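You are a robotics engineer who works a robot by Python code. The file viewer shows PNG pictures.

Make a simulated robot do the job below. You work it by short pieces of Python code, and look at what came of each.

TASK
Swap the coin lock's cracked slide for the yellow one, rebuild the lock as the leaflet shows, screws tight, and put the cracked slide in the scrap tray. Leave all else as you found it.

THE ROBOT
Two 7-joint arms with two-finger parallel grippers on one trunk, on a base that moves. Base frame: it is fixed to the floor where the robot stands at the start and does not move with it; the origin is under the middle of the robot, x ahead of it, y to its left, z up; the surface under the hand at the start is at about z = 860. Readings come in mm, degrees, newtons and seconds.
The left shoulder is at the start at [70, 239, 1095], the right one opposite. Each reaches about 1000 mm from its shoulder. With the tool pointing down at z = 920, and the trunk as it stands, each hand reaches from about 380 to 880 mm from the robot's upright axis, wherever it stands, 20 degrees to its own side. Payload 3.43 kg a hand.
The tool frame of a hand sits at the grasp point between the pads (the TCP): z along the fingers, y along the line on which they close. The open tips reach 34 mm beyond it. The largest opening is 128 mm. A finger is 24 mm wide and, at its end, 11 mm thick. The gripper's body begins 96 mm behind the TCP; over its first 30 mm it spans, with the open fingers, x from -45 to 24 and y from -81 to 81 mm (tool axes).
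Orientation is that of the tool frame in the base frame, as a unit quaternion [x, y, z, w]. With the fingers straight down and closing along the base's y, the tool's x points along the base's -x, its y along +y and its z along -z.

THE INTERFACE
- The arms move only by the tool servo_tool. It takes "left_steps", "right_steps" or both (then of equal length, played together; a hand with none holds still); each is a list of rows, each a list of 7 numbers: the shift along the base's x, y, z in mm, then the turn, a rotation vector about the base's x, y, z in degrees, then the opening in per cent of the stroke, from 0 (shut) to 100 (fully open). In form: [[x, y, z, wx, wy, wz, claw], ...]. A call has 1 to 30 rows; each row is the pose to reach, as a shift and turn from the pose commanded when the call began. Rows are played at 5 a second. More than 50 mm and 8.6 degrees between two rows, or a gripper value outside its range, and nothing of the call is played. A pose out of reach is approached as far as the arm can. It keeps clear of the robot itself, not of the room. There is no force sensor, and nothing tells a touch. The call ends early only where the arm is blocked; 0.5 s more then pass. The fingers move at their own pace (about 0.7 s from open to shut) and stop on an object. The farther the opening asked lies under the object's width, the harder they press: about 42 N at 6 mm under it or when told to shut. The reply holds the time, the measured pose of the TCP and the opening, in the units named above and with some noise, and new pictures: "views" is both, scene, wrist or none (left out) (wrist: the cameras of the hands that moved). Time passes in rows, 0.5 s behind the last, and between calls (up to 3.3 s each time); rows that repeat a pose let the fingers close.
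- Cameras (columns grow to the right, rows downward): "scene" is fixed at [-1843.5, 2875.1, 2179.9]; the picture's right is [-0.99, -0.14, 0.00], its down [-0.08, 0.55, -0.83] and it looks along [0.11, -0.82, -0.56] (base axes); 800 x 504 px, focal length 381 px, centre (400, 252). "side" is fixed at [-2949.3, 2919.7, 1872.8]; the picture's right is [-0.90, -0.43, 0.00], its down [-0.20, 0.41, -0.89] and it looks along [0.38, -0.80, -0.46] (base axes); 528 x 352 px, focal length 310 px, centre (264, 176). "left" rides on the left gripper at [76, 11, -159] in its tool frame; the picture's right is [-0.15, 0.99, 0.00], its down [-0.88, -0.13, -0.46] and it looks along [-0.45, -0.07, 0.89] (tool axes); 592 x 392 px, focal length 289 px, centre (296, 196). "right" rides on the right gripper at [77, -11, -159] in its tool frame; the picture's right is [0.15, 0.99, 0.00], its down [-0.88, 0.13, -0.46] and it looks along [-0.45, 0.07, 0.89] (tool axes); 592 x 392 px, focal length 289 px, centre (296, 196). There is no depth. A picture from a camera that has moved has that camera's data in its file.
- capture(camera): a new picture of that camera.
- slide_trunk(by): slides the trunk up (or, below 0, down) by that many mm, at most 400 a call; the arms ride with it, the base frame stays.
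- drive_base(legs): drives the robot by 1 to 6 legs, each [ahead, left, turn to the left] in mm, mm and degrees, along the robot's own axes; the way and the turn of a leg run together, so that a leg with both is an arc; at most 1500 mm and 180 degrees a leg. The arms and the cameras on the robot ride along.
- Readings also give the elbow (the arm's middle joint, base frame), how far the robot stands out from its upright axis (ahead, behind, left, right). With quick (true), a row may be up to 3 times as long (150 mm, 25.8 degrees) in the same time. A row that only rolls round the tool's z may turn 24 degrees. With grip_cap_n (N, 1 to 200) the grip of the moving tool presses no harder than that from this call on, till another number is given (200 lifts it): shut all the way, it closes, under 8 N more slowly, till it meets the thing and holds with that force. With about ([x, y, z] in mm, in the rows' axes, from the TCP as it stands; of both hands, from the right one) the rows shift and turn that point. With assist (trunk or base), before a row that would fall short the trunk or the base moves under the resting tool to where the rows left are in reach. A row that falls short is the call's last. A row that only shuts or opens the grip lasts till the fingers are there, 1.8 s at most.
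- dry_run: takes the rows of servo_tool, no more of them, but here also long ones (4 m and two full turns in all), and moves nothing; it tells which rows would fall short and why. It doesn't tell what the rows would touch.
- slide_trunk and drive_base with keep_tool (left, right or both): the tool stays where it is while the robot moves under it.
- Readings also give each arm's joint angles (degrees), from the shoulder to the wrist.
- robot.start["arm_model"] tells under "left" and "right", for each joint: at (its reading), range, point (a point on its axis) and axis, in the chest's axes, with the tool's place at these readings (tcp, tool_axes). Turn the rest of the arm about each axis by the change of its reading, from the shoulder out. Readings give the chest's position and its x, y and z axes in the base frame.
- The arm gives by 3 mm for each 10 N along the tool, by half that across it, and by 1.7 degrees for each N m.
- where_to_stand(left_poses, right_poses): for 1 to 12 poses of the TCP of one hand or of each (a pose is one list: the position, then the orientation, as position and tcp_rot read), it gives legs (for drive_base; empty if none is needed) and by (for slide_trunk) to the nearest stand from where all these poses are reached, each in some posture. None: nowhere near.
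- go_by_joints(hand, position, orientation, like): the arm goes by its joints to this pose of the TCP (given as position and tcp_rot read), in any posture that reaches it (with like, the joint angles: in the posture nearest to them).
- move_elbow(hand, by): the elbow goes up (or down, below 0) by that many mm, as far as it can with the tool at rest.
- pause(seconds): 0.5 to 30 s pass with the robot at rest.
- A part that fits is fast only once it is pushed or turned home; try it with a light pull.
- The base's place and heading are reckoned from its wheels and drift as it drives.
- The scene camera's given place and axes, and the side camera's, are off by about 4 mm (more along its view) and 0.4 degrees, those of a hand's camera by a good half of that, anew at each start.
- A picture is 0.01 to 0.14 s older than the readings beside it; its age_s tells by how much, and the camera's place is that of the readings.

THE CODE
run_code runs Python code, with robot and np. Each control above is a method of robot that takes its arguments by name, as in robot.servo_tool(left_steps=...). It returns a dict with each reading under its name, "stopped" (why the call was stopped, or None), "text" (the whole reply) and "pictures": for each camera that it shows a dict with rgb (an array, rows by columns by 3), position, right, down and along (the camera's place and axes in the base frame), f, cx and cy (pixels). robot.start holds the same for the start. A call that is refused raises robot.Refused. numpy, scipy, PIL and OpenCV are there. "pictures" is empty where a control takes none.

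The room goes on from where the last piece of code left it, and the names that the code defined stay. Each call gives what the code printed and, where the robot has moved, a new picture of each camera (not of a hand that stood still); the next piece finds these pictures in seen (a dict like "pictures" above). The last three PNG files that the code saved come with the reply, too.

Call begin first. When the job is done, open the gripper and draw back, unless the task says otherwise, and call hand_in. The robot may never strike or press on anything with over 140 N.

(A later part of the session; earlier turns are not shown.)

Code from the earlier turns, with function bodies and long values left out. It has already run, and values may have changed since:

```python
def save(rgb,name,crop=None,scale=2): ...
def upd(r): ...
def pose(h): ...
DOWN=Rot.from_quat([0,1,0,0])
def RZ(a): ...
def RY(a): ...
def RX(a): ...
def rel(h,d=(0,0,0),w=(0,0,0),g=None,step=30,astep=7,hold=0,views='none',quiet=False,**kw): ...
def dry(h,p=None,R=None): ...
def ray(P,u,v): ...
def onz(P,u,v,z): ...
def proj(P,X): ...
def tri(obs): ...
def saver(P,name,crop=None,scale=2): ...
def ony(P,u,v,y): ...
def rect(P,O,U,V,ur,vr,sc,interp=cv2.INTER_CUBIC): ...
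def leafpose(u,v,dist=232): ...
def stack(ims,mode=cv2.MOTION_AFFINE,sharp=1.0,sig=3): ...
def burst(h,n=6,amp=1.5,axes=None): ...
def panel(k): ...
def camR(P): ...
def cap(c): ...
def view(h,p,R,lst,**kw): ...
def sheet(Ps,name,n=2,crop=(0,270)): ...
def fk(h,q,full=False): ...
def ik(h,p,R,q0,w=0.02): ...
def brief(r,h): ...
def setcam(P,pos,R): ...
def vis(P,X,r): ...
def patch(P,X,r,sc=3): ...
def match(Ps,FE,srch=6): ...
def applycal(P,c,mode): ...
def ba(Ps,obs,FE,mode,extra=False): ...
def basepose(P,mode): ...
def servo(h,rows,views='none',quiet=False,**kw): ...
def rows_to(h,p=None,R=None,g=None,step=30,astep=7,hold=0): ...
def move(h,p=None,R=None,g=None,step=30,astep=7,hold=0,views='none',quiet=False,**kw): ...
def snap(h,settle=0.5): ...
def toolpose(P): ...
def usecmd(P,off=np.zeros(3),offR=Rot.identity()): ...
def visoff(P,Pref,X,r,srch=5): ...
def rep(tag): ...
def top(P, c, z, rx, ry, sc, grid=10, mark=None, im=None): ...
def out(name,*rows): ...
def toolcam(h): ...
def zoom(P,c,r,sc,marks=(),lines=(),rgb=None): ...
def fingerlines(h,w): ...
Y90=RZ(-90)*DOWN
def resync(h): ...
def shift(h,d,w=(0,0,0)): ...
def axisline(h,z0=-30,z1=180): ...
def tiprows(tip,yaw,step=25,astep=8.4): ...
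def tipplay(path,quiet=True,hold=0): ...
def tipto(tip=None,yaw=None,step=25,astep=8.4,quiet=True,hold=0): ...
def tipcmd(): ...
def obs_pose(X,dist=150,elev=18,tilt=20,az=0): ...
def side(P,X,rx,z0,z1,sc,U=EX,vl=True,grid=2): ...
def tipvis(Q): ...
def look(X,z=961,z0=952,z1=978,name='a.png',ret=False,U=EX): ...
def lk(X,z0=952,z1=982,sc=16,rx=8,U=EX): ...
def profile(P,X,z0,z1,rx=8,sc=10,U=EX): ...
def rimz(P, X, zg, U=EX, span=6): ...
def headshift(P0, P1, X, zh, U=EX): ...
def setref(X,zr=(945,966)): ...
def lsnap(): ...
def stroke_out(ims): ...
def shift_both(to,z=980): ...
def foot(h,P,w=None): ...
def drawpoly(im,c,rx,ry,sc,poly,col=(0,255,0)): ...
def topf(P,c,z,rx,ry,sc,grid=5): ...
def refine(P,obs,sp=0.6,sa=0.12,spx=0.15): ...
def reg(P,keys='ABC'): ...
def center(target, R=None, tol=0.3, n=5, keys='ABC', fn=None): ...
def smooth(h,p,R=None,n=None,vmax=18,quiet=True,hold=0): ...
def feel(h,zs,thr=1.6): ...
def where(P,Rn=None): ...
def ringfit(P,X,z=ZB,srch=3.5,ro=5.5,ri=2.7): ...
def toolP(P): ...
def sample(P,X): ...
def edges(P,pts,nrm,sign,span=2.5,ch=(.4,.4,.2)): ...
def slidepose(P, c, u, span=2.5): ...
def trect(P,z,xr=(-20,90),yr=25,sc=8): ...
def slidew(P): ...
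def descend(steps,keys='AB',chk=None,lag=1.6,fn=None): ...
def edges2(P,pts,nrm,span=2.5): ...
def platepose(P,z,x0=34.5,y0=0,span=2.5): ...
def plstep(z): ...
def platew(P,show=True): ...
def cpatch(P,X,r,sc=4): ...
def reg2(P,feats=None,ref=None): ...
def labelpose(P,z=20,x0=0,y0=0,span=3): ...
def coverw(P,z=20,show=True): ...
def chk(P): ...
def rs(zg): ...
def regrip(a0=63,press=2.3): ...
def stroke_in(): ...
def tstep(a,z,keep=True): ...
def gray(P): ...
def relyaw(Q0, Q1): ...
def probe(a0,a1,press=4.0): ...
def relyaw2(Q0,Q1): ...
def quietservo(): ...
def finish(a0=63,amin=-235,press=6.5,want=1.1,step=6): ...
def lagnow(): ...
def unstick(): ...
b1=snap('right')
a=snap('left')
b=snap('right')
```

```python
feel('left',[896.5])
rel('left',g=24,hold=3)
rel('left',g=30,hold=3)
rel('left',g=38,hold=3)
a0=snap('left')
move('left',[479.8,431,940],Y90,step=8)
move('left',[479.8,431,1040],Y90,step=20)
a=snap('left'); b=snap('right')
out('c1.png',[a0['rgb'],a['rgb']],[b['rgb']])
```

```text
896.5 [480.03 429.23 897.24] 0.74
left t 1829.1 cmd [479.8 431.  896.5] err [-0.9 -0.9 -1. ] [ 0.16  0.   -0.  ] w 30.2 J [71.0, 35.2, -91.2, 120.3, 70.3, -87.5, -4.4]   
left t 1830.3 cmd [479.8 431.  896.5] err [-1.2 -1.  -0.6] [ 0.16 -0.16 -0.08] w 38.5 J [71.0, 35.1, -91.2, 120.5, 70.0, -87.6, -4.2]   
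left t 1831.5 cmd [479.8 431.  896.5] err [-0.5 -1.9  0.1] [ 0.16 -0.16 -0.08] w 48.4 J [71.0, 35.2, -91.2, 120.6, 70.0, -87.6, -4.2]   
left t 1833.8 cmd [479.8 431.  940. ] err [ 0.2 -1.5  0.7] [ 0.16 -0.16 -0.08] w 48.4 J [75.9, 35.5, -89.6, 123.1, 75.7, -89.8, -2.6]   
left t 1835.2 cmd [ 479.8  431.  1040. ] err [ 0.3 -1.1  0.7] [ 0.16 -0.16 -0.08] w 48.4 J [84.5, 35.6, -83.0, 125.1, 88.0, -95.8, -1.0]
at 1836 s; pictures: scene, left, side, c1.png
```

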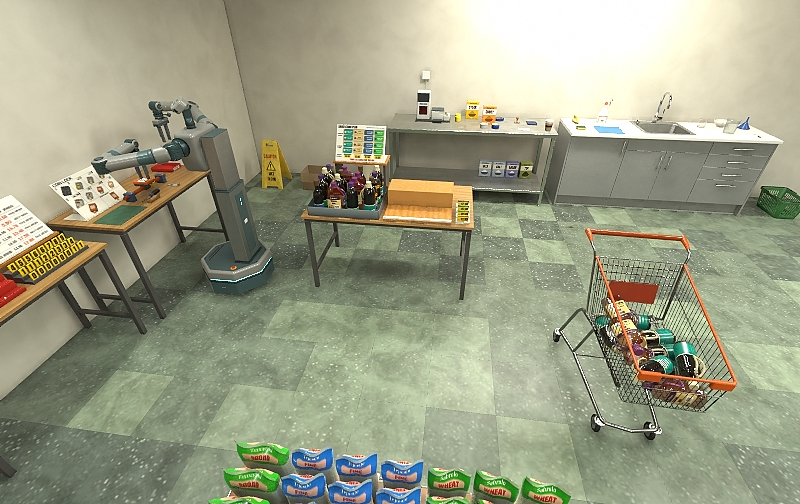

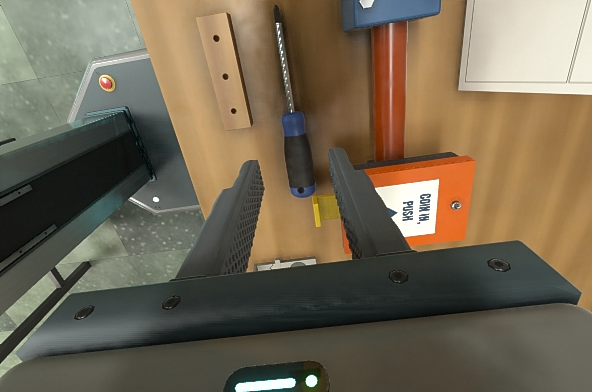

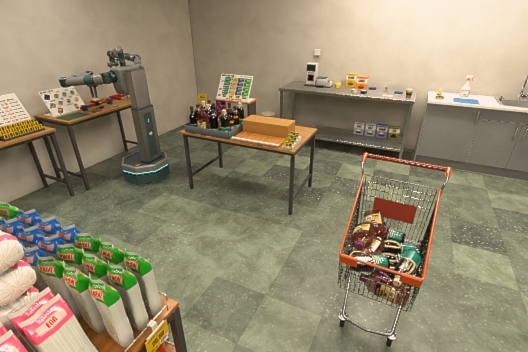

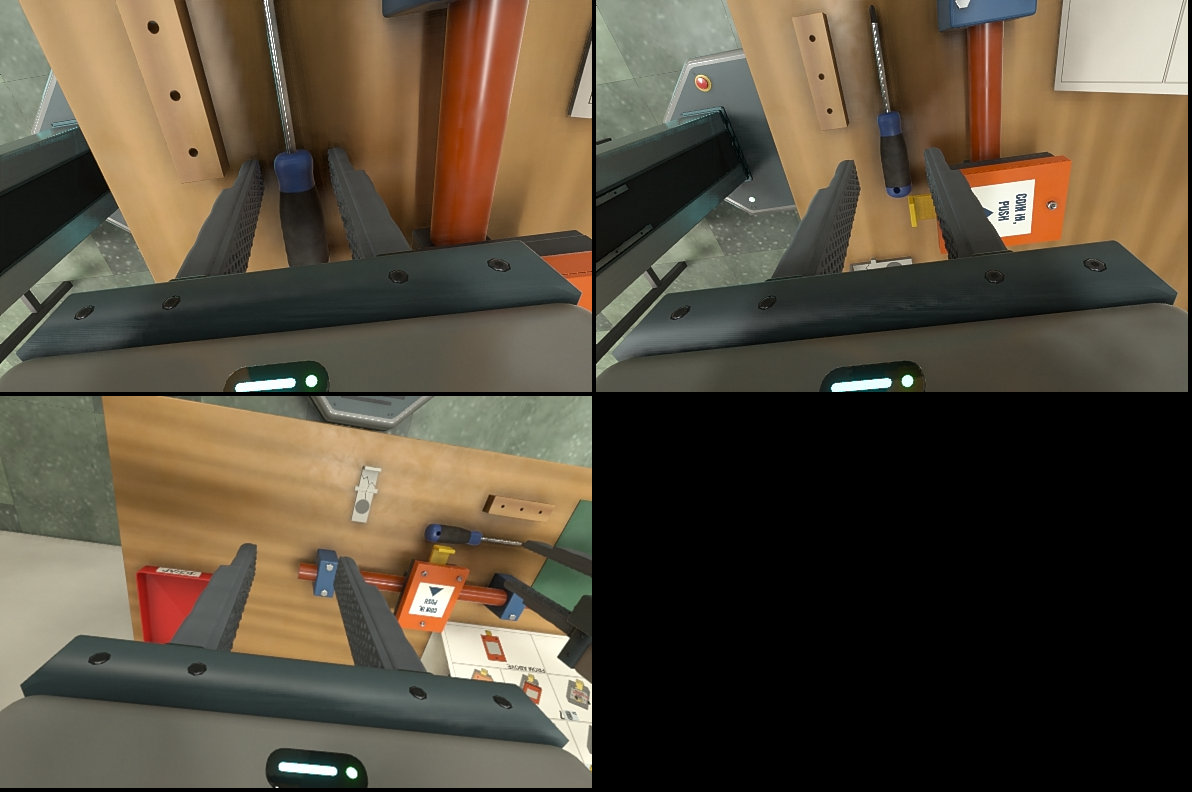

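```python
move('left',[470,620,1100],Y90)
print(dry('right',[690,-100,1100],DOWN)['text'])
move('right',[600,-20,1180],DOWN,g=80)
t1=snap('right')
move('right',[700,-100,1100],DOWN)
t2=snap('right')
out('c1.png',[t1['rgb'],t2['rgb']])
```

```text
left t 1838.4 cmd [ 470.  620. 1100.] err [-1.7 -0.5  0.5] [ 0.16 -0.16 -0.08] w 48.4 J [87.4, 62.5, -76.8, 127.7, 95.3, -99.2, -24.7]   
every row is in reach
every row is in reach
right t 1841.1 cmd [ 600.  -20. 1180.] err [-0.8 -1.3  0.2] [ 0.34  0.   -0.11] w 102.5 J [100.1, 51.5, -83.7, 99.9, -81.1, 102.5, -129.8]   
right t 1843.4 cmd [ 700. -100. 1100.] err [-1.9 -1.  -0.7] [ 0.46  0.11 -0.11] w 102.5 J [93.4, 47.6, -87.2, 75.7, -88.8, 95.5, -151.5]
at 1844 s; pictures: scene, right, left, side, c1.png
```

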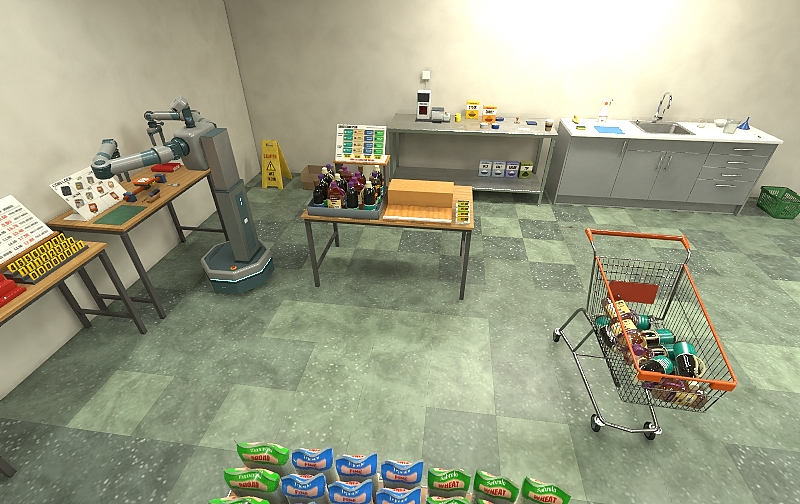

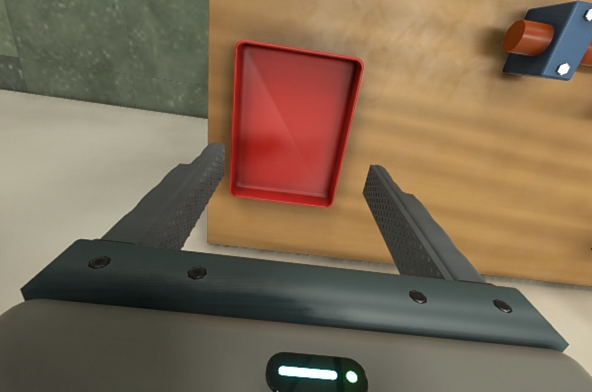

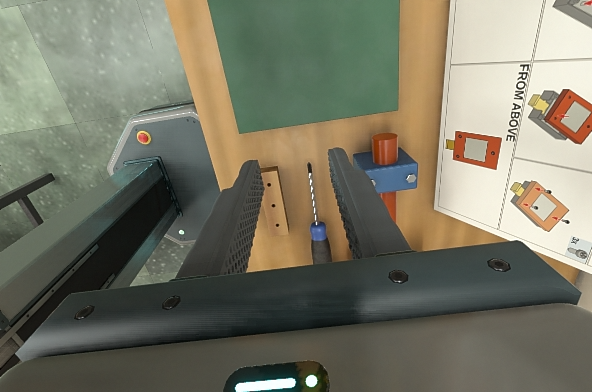

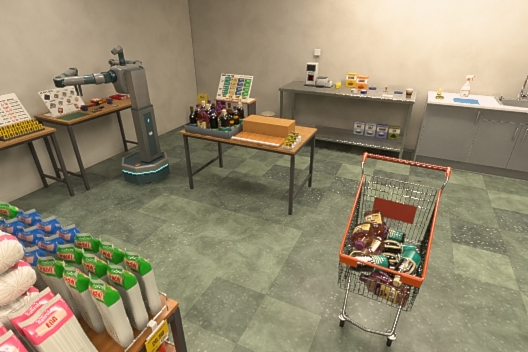

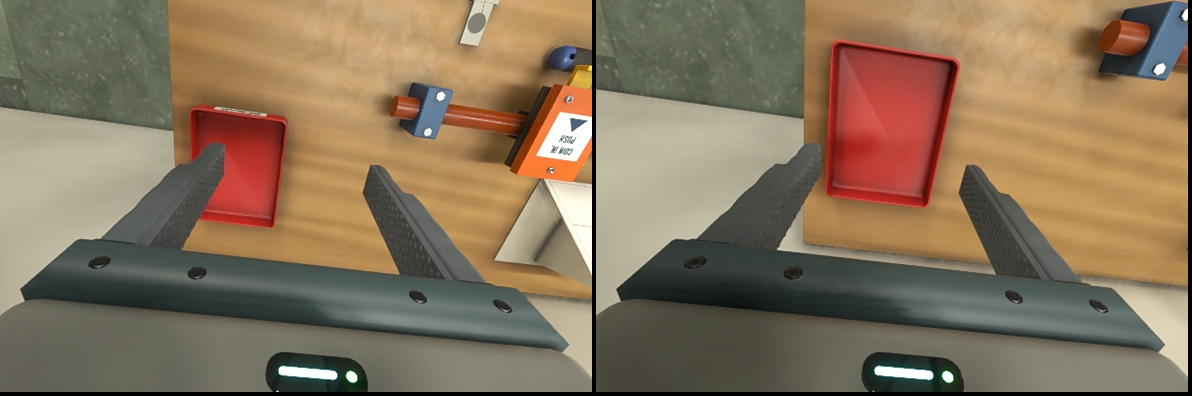

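```python
def ray(P,u,v):
    d=np.array(P['along'])+(u-P['cx'])/P['f']*np.array(P['right'])+(v-P['cy'])/P['f']*np.array(P['down'])
    return np.array(P['position']),d/np.linalg.norm(d)
def tri2(obs):
    A=np.zeros((3,3));b=np.zeros(3)
    for P,u,v in obs:
        o,d=ray(P,u,v);M=np.eye(3)-np.outer(d,d);A+=M;b+=M@o
    return np.linalg.solve(A,b)
print(tri2([(t1,192,107),(t2,237,41)]),tri2([(t1,287,118),(t2,363,60)]),tri2([(t1,274,226),(t2,331,206)]))
for u,v in [(237,41),(363,60),(331,206),(231,195)]: print(onz(t2,u,v,895))
move('right',[440,219,1060],DOWN,g=45)
s1=snap('right')
move('right',[401,219,980],DOWN)
s2=snap('right')
out('c1.png',[s1['rgb'],s2['rgb']])
import inspect
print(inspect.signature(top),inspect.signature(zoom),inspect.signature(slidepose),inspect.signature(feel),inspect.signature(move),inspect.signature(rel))
```

```text
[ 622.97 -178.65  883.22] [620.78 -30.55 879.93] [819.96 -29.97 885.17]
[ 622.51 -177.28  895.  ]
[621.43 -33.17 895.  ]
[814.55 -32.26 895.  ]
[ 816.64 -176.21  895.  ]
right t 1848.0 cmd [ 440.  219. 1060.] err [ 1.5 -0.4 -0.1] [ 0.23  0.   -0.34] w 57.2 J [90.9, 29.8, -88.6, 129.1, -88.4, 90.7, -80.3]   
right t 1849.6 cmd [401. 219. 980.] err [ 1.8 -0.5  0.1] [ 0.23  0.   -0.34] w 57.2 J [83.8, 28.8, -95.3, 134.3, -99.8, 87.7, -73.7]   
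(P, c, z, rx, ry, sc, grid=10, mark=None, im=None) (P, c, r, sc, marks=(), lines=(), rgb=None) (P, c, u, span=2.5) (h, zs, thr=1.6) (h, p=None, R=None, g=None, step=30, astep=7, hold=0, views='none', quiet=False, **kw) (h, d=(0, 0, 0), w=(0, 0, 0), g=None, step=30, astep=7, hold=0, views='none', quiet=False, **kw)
at 1850 s; pictures: scene, right, side, c1.png
```

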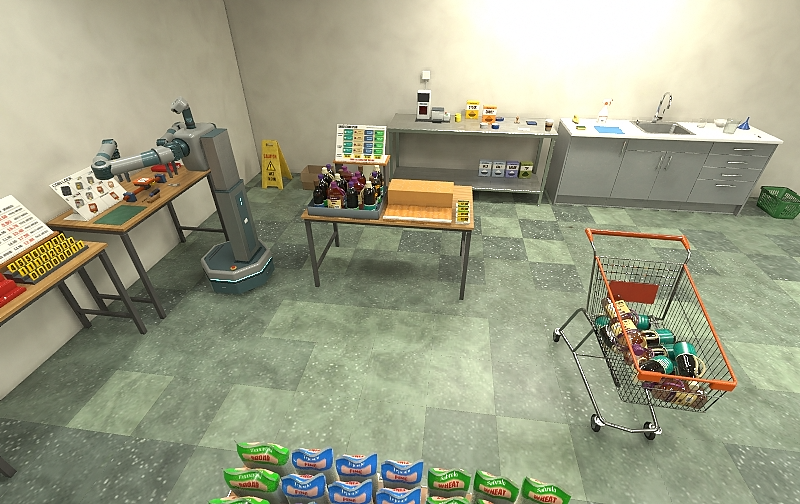

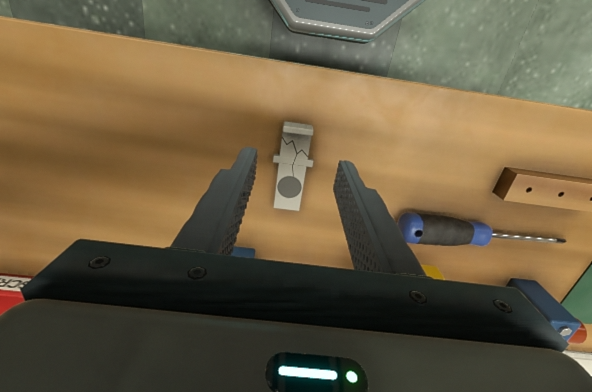

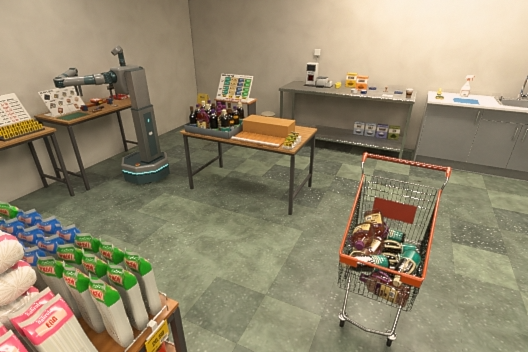

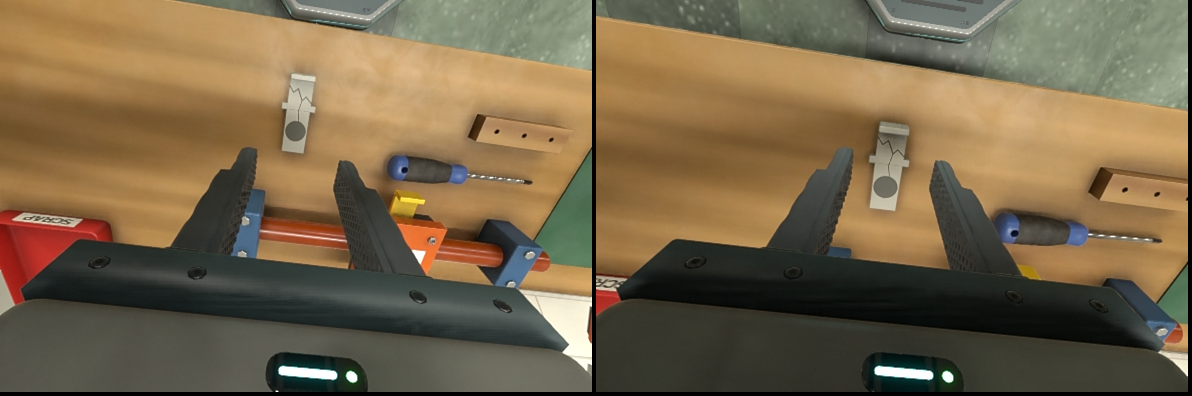

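```python
move('right',[400.8,219.1,925],DOWN,g=36,step=15)
s3=snap('right')
for u,v in [(275,209),(299,210),(284,122),(312,124)]: print(onz(s2,u,v,866))
im=top(s3,[430,219],866,70,50,6)
out('c1.png',[s3['rgb'],im])
```

```text
right t 1851.4 cmd [400.8 219.1 925. ] err [ 1.6 -0.5 -0.6] [ 0.11  0.23 -0.34] w 45.9 J [78.4, 28.8, -99.0, 132.0, -107.4, 86.0, -75.0]   
[482.51 208.28 866.  ]
[480.17 234.41 866.  ]
[387.65 206.66 866.  ]
[385.85 233.16 866.  ]
at 1852 s; pictures: scene, right, side, c1.png
```

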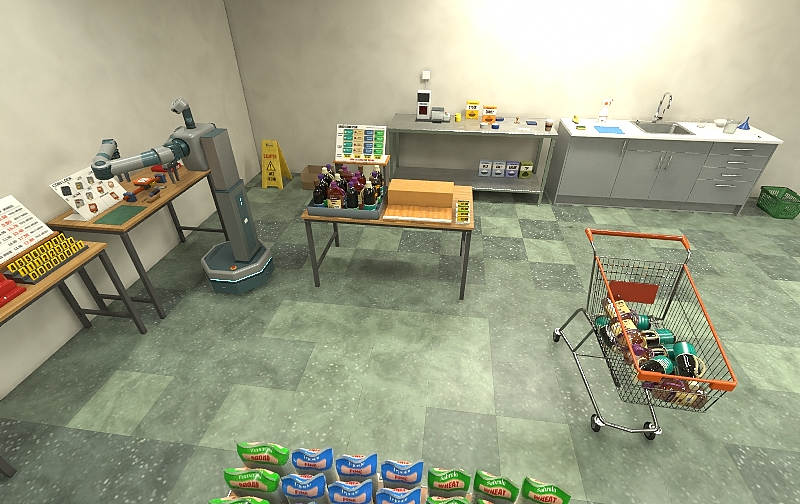

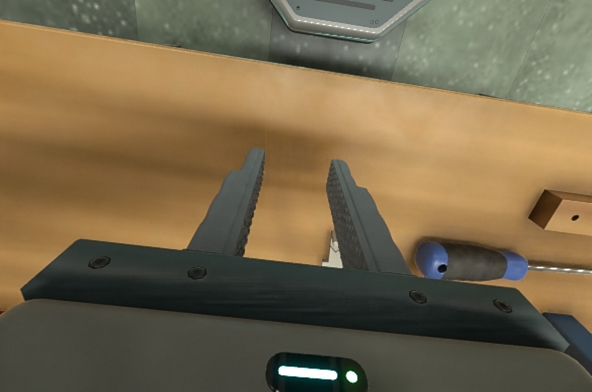

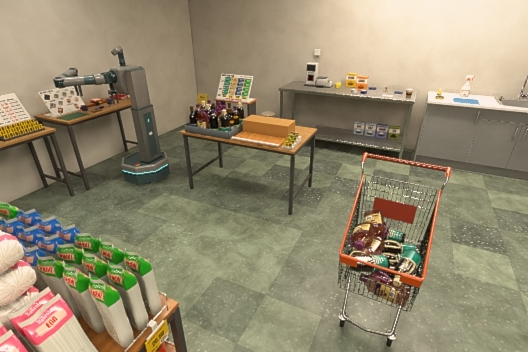

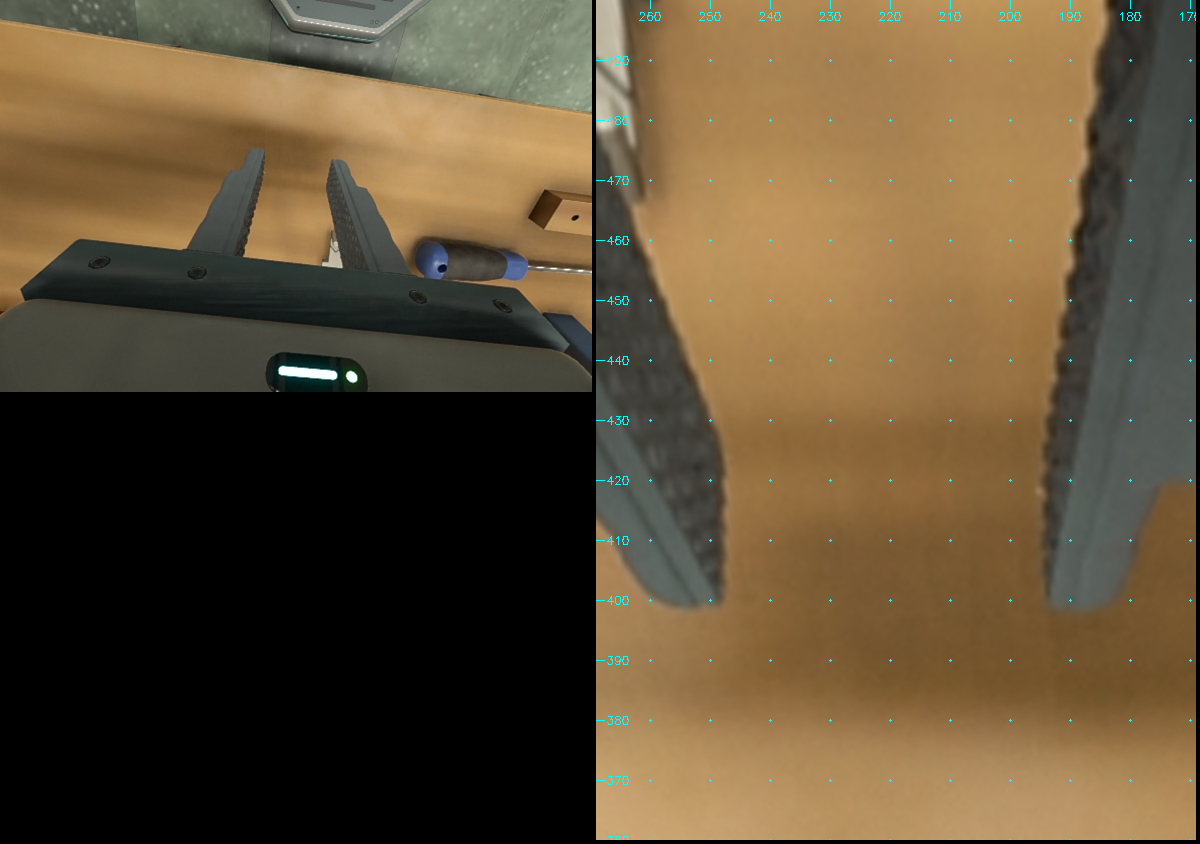

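```python
move('right',[400.8,219.1,1000],DOWN,g=60,step=15)
s4=snap('right')
move('right',[480,250,1060],DOWN,step=20)
s5=snap('right')
im=top(s5,[490,275],866,90,70,5)
out('c1.png',[s4['rgb'],s5['rgb']],[im])
```

```text
right t 1853.5 cmd [ 400.8  219.1 1000. ] err [ 0.2  0.2 -0.5] [ 0.11  0.23 -0.34] w 77.2 J [85.3, 28.7, -92.8, 135.0, -96.6, 89.2, -73.2]   
right t 1855.8 cmd [ 480.  250. 1060.] err [ 0.7  0.7 -0.5] [ 0.11  0.34 -0.23] w 77.2 J [90.9, 25.1, -88.4, 119.9, -88.2, 91.2, -84.8]
at 1856 s; pictures: scene, right, side, c1.png
```

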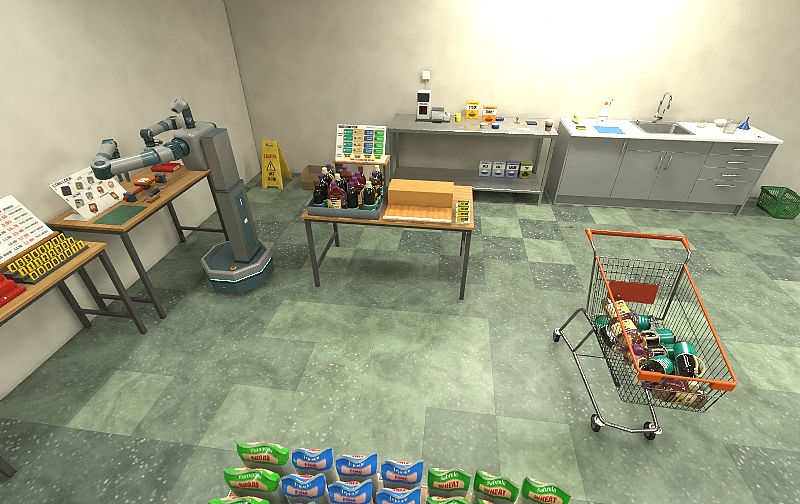

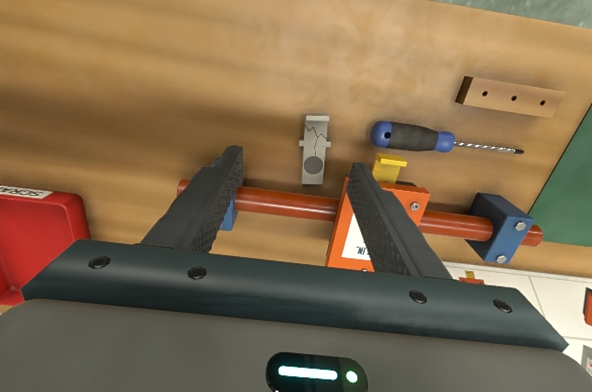

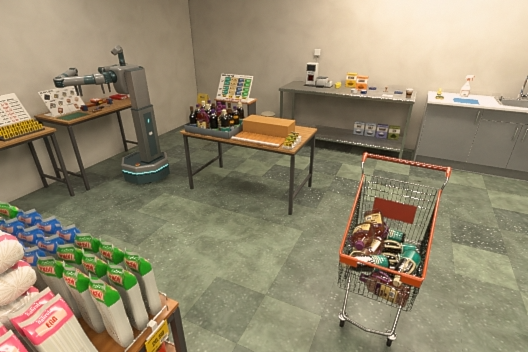

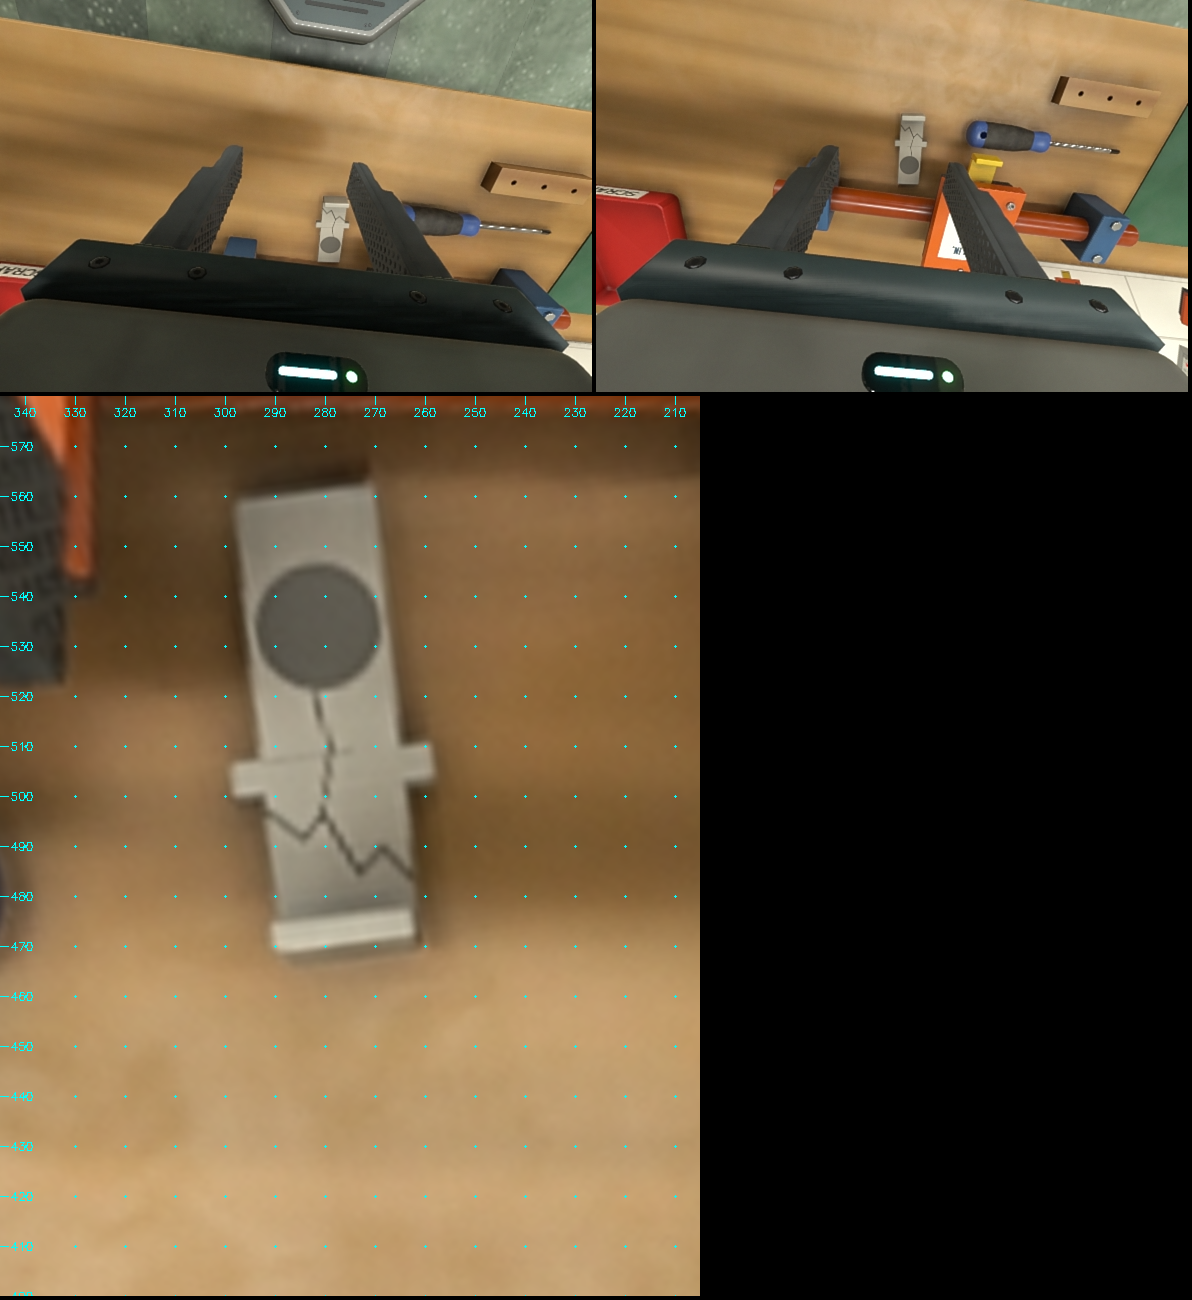

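```python
RS=RZ(4.7)*DOWN
move('right',[481.5,277.2,1000],RS,g=36,step=20)
move('right',[481.5,277.2,935],RS,step=12)
s6=snap('right')
im=top(s6,[505,278],866,65,45,6)
out('c1.png',[s6['rgb'],im])
```

```text
right t 1857.7 cmd [ 481.5  277.2 1000. ] err [ 1.5  0.1 -0.3] [-0.01  0.34  0.  ] w 46.3 J [86.6, 21.4, -93.0, 117.1, -94.7, 87.6, -88.7]   
right t 1859.4 cmd [481.5 277.2 935. ] err [0.8 0.3 0.7] [-0.13  0.45  0.  ] w 46.3 J [81.0, 21.1, -96.8, 115.1, -101.8, 84.5, -89.5]
at 1860 s; pictures: scene, right, side, c1.png
```

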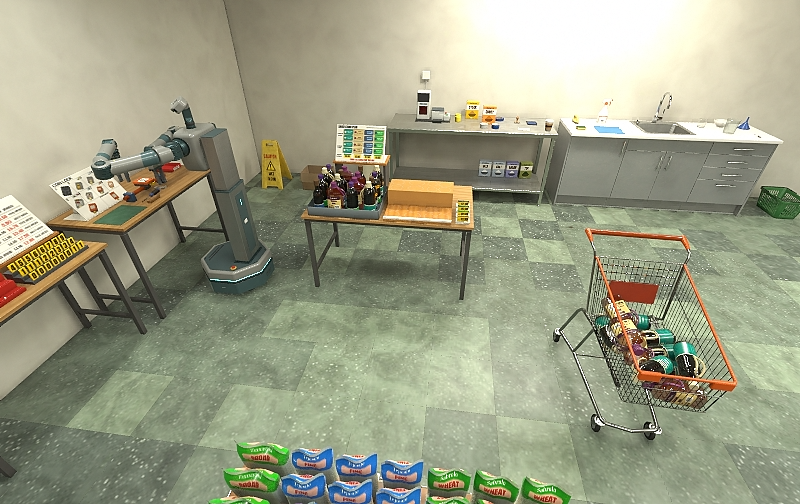

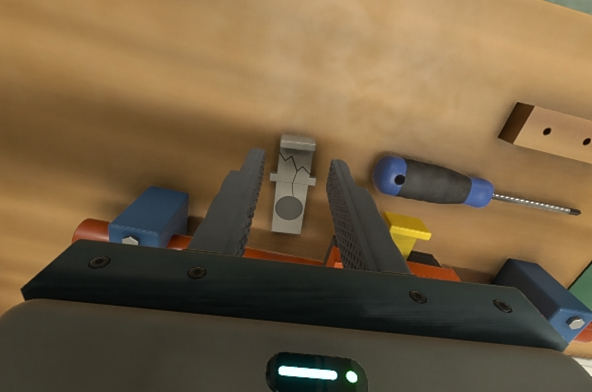

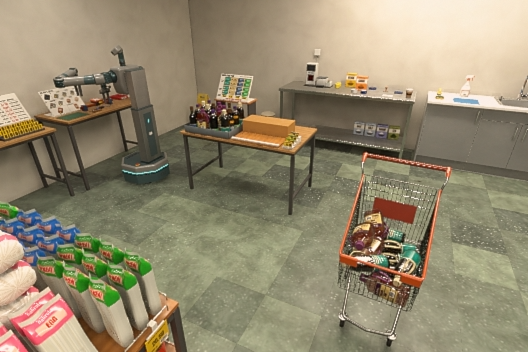

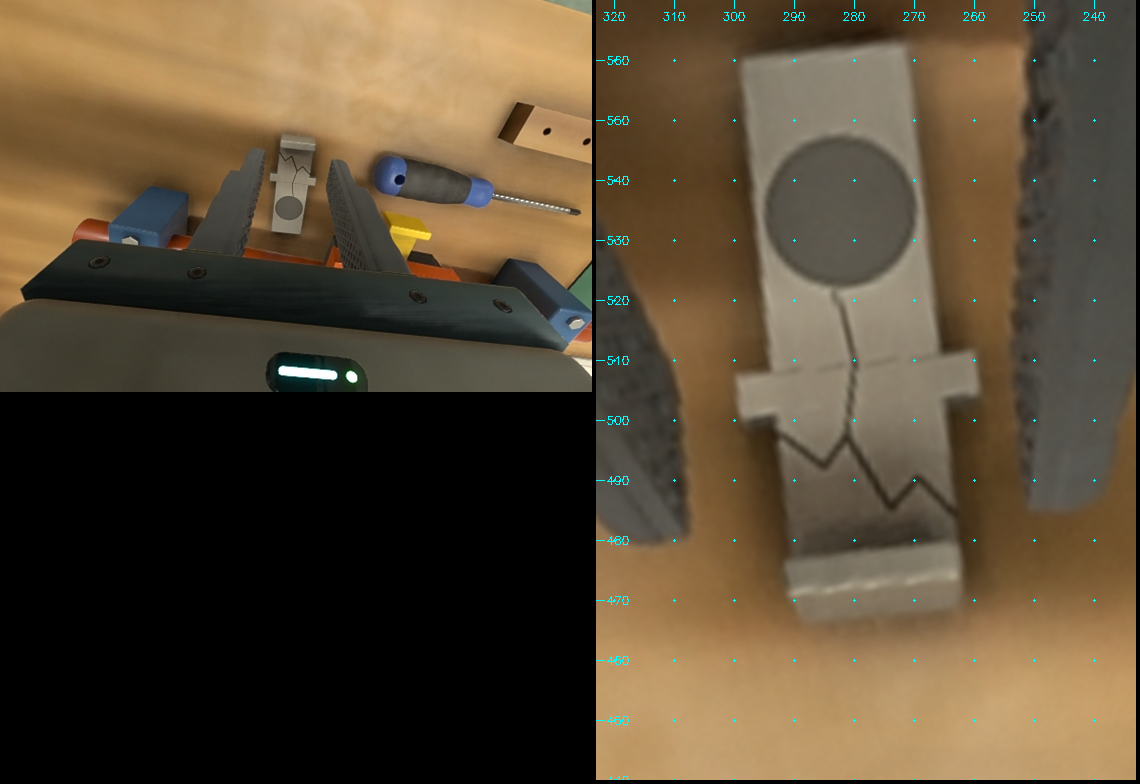

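```python
move('right',[480,277.2,905],RS,step=8)
feel('right',[900,898,896.8])
s7=snap('right')
rel('right',g=0,hold=8,grip_cap_n=30)
s8=snap('right')
out('c1.png',[s7['rgb'],s8['rgb']])
```

```text
right t 1861.2 cmd [480.  277.2 905. ] err [ 0.8 -0.7  0.9] [-0.01  0.34  0.  ] w 46.3 J [78.4, 21.0, -98.6, 113.9, -105.1, 82.8, -89.9]   
900 [481.91 275.48 900.52] 0.52
898 [481.46 275.96 898.12] 0.12
896.8 [480.75 276.16 897.42] 0.62
right t 1867.9 cmd [480.  277.2 896.8] err [ 1.  -0.1 -0.7] [-0.14  0.57  0.  ] w 27.2 J [77.7, 20.7, -99.0, 113.1, -105.7, 82.4, -90.3]
at 1868 s; pictures: scene, right, side, c1.png
```

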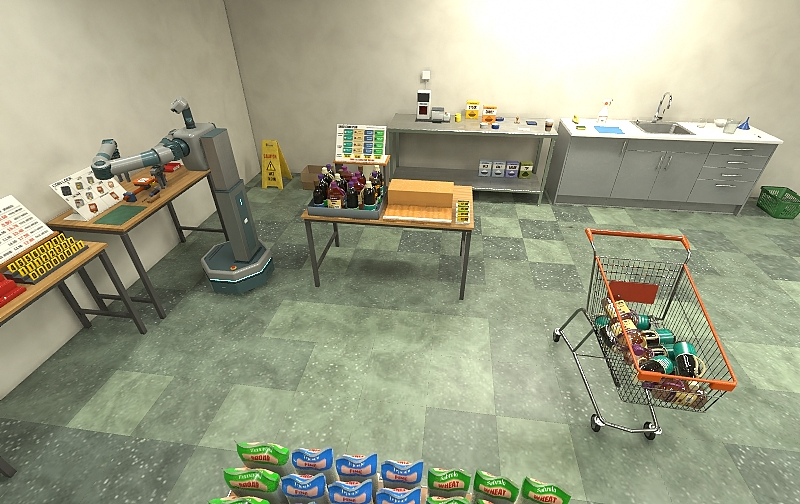

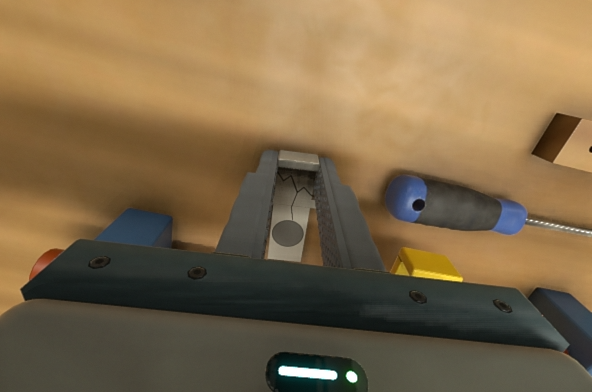

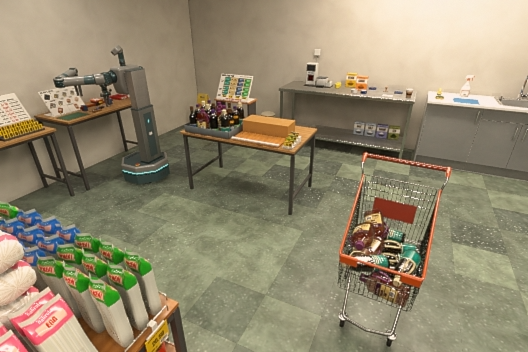

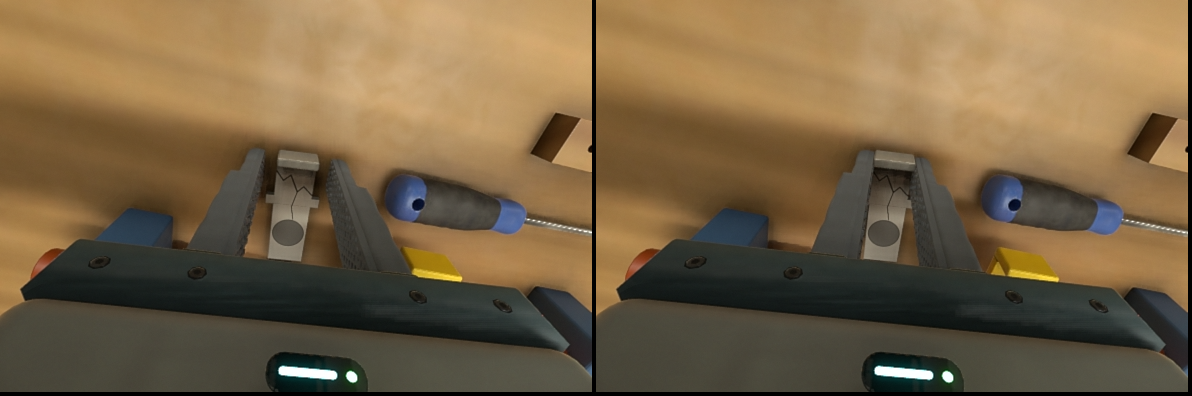

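```python
move('right',[479,277,903],RS,step=4)
move('right',[430,262,908],RS,step=12)
s9=snap('right')
move('right',[430,255,1030],DOWN,step=20)
s10=snap('right')
out('c1.png',[s9['rgb'],s10['rgb']])
print(dry('right',[685,-105,1010],DOWN)['text'])
```

```text
right t 1869.2 cmd [479. 277. 903.] err [ 1.8 -0.3  0. ] [-0.14  0.57  0.  ] w 27.2 J [78.1, 20.8, -98.7, 113.6, -105.2, 82.8, -89.9]   
right t 1870.8 cmd [430. 262. 908.] err [-0.5 -1.1  1.8] [-0.14  0.57  0.  ] w 27.2 J [77.5, 22.7, -99.4, 123.1, -107.2, 84.6, -82.5]   
right t 1873.2 cmd [ 430.  255. 1030.] err [0.1 0.3 1.1] [ 0.    0.11 -0.11] w 27.2 J [87.3, 23.8, -90.8, 127.8, -93.3, 90.0, -75.8]   
every row is in reach
every row is in reach
at 1874 s; pictures: scene, right, side, c1.png
```

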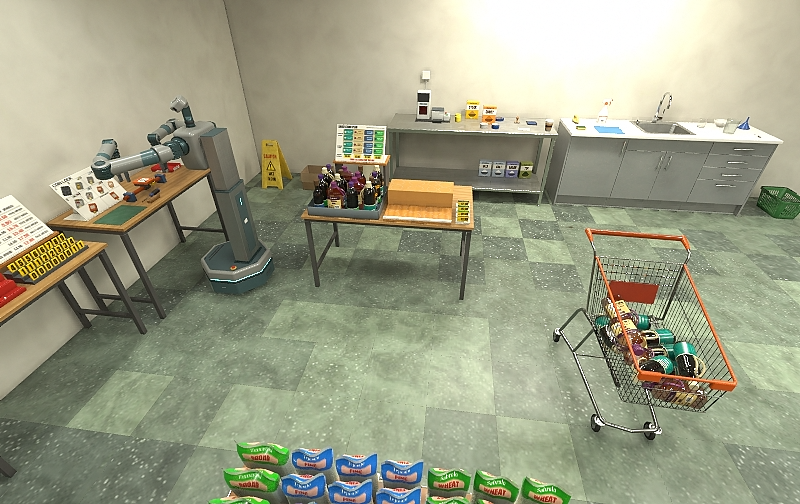

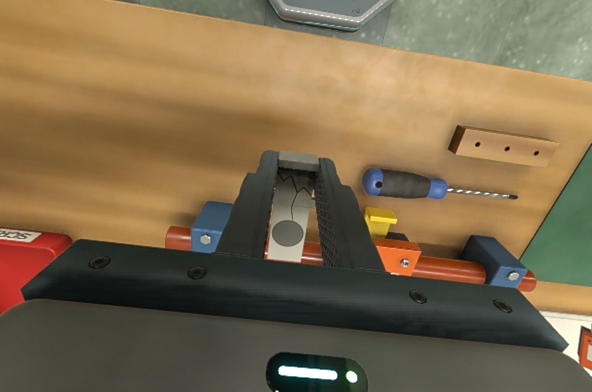

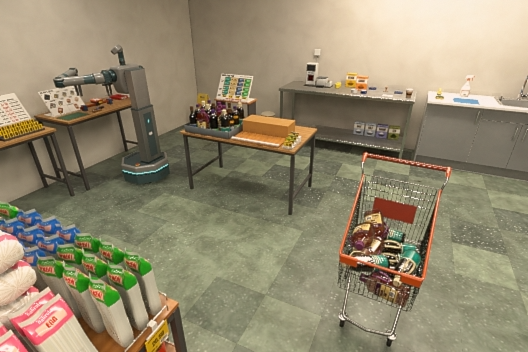

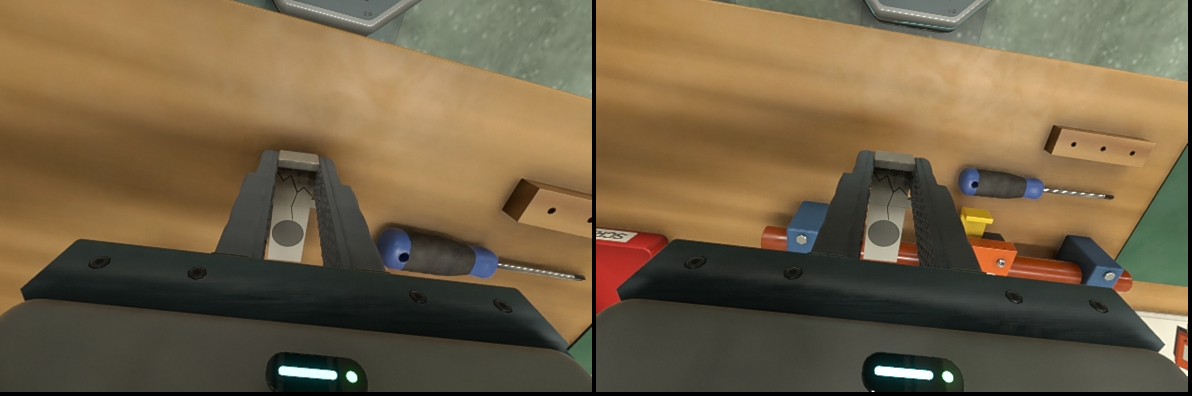

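```python
move('right',[470,30,1030],DOWN,step=25)
move('right',[685,-105,1010],DOWN,step=25)
move('right',[685,-105,945],DOWN,step=15)
s11=snap('right')
out('c1.png',[s11['rgb']])
print(dry('right',[685,-105,897],DOWN)['text'])
```

```text
right t 1876.3 cmd [ 470.   30. 1030.] err [ 2.  -2.7 -0.3] [0.   0.11 0.  ] w 27.2 J [85.8, 57.7, -88.6, 128.8, -93.1, 89.7, -108.7]   
right t 1879.6 cmd [ 685. -105. 1010.] err [ 0.  -3.7 -1.3] [ 0.    0.11 -0.11] w 27.2 J [84.1, 49.9, -86.6, 79.0, -93.6, 88.1, -150.7]   
right t 1881.2 cmd [ 685. -105.  945.] err [-0.7 -1.4  0. ] [ 0.    0.11 -0.11] w 27.2 J [80.6, 48.7, -91.4, 77.1, -94.2, 80.3, -151.1]   
every row is in reach
every row is in reach
at 1882 s; pictures: scene, right, side, c1.png
```

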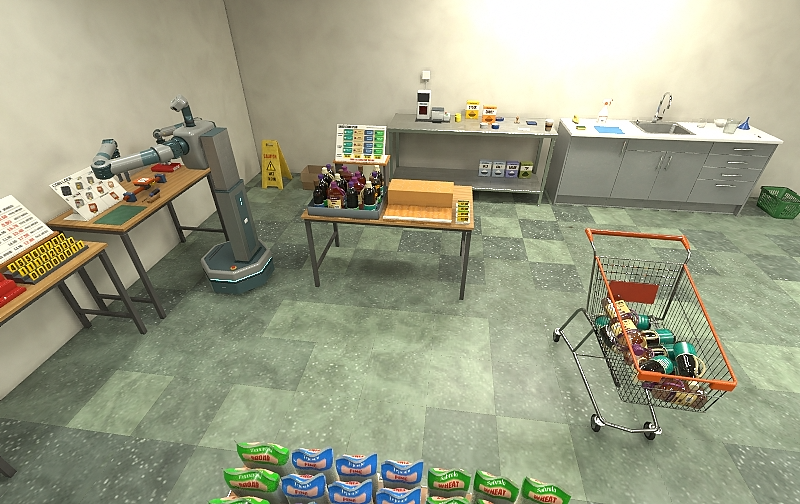

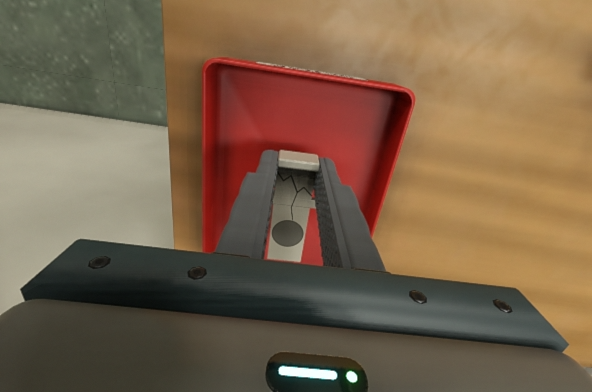

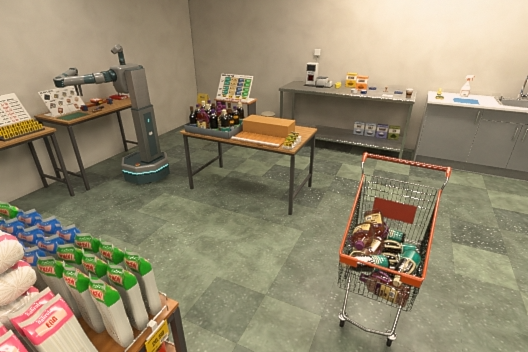

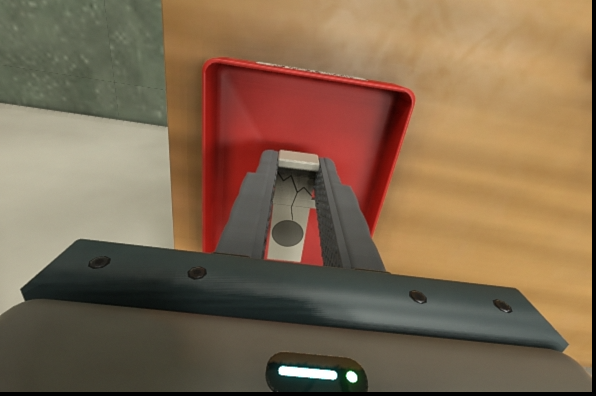

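```python
move('right',[685,-104,910],DOWN,step=8)
feel('right',[906,903,901.5,900,899,898,897])
s12=snap('right')
out('c1.png',[s12['rgb']])
```

```text
right t 1883.2 cmd [ 685. -104.  910.] err [ 0.2 -1.2  0.4] [0.   0.11 0.  ] w 27.2 J [77.8, 47.7, -91.8, 75.3, -95.4, 77.4, -151.5]   
906 [ 686.18 -104.1   906.68] 0.68
903 [ 684.61 -104.66  902.96] -0.04
901.5 [ 685.2  -105.25  902.53] 1.03
900 [ 685.53 -105.78  900.79] 0.79
899 [ 685.6  -105.88  900.58] 1.58
898 [ 685.67 -105.87  900.52] 2.52
at 1890 s; pictures: scene, right, side, c1.png
```

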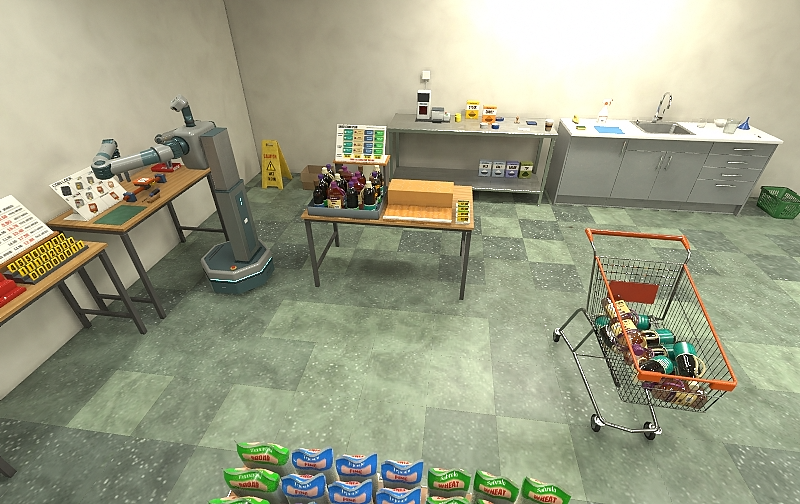

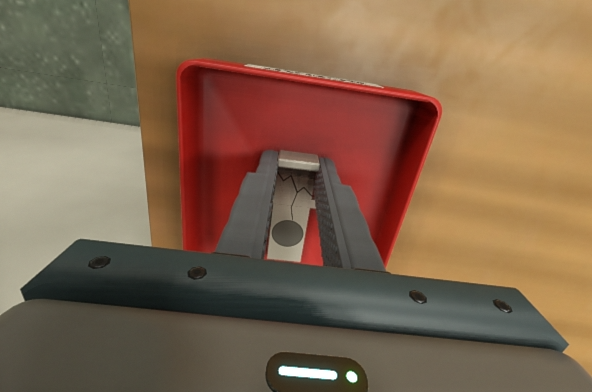

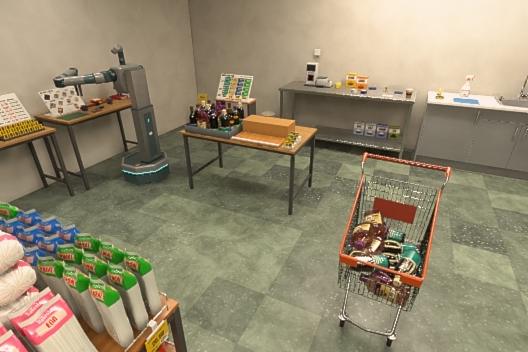

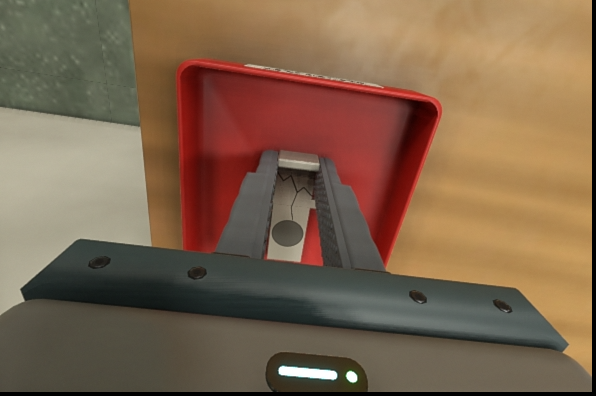

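```python
move('right',[685,-104.5,900.3],DOWN)
rel('right',g=28,hold=4)
rel('right',g=42,hold=4)
move('right',[685,-104.5,950],DOWN,step=10)
move('right',[700,-100,1080],DOWN,g=80,step=25,grip_cap_n=200)
f1=snap('right')
move('right',[600,150,1100],DOWN,step=25)
move('right',[600,352,1060],DOWN,g=100,step=25)
f2=snap('right')
im=top(f2,[565,352],958.5,90,60,5)
out('c1.png',[f1['rgb'],f2['rgb']],[im])
```

```text
right t 1891.1 cmd [ 685.  -104.5  900.3] err [-0.3 -0.8  0.2] [0.   0.11 0.  ] w 27.2 J [77.0, 47.4, -91.8, 74.6, -95.7, 76.6, -151.8]   
right t 1892.5 cmd [ 685.  -104.5  900.3] err [ 2.2 -0.8  0.6] [0.   0.11 0.  ] w 36.3 J [77.0, 47.3, -91.8, 74.3, -95.6, 76.6, -152.0]   
right t 1893.9 cmd [ 685.  -104.5  900.3] err [ 2.4 -0.9  0.5] [0.   0.23 0.  ] w 54.4 J [77.0, 47.2, -91.8, 74.2, -95.5, 76.7, -152.1]   
right t 1895.4 cmd [ 685.  -104.5  950. ] err [ 0.8 -2.6  1. ] [0.   0.23 0.  ] w 54.4 J [80.8, 48.8, -90.6, 77.0, -94.3, 81.3, -151.3]   
right t 1897.4 cmd [ 700. -100. 1080.] err [-0.1 -1.  -0.3] [0.   0.34 0.  ] w 102.2 J [90.8, 47.6, -87.2, 75.8, -90.3, 93.6, -151.6]   
right t 1901.0 cmd [ 600.  150. 1100.] err [ 1.2 -0.9  0.5] [-0.11  0.34  0.  ] w 102.2 J [93.7, 34.3, -87.4, 102.4, -85.9, 94.0, -111.5]   
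right t 1903.4 cmd [ 600.  352. 1060.] err [-0.2 -1.2 -0.5] [-0.11  0.34 -0.23] w 128.2 J [90.0, 9.4, -89.3, 88.1, -89.8, 90.8, -101.0]
at 1904 s; pictures: scene, right, side, c1.png
```

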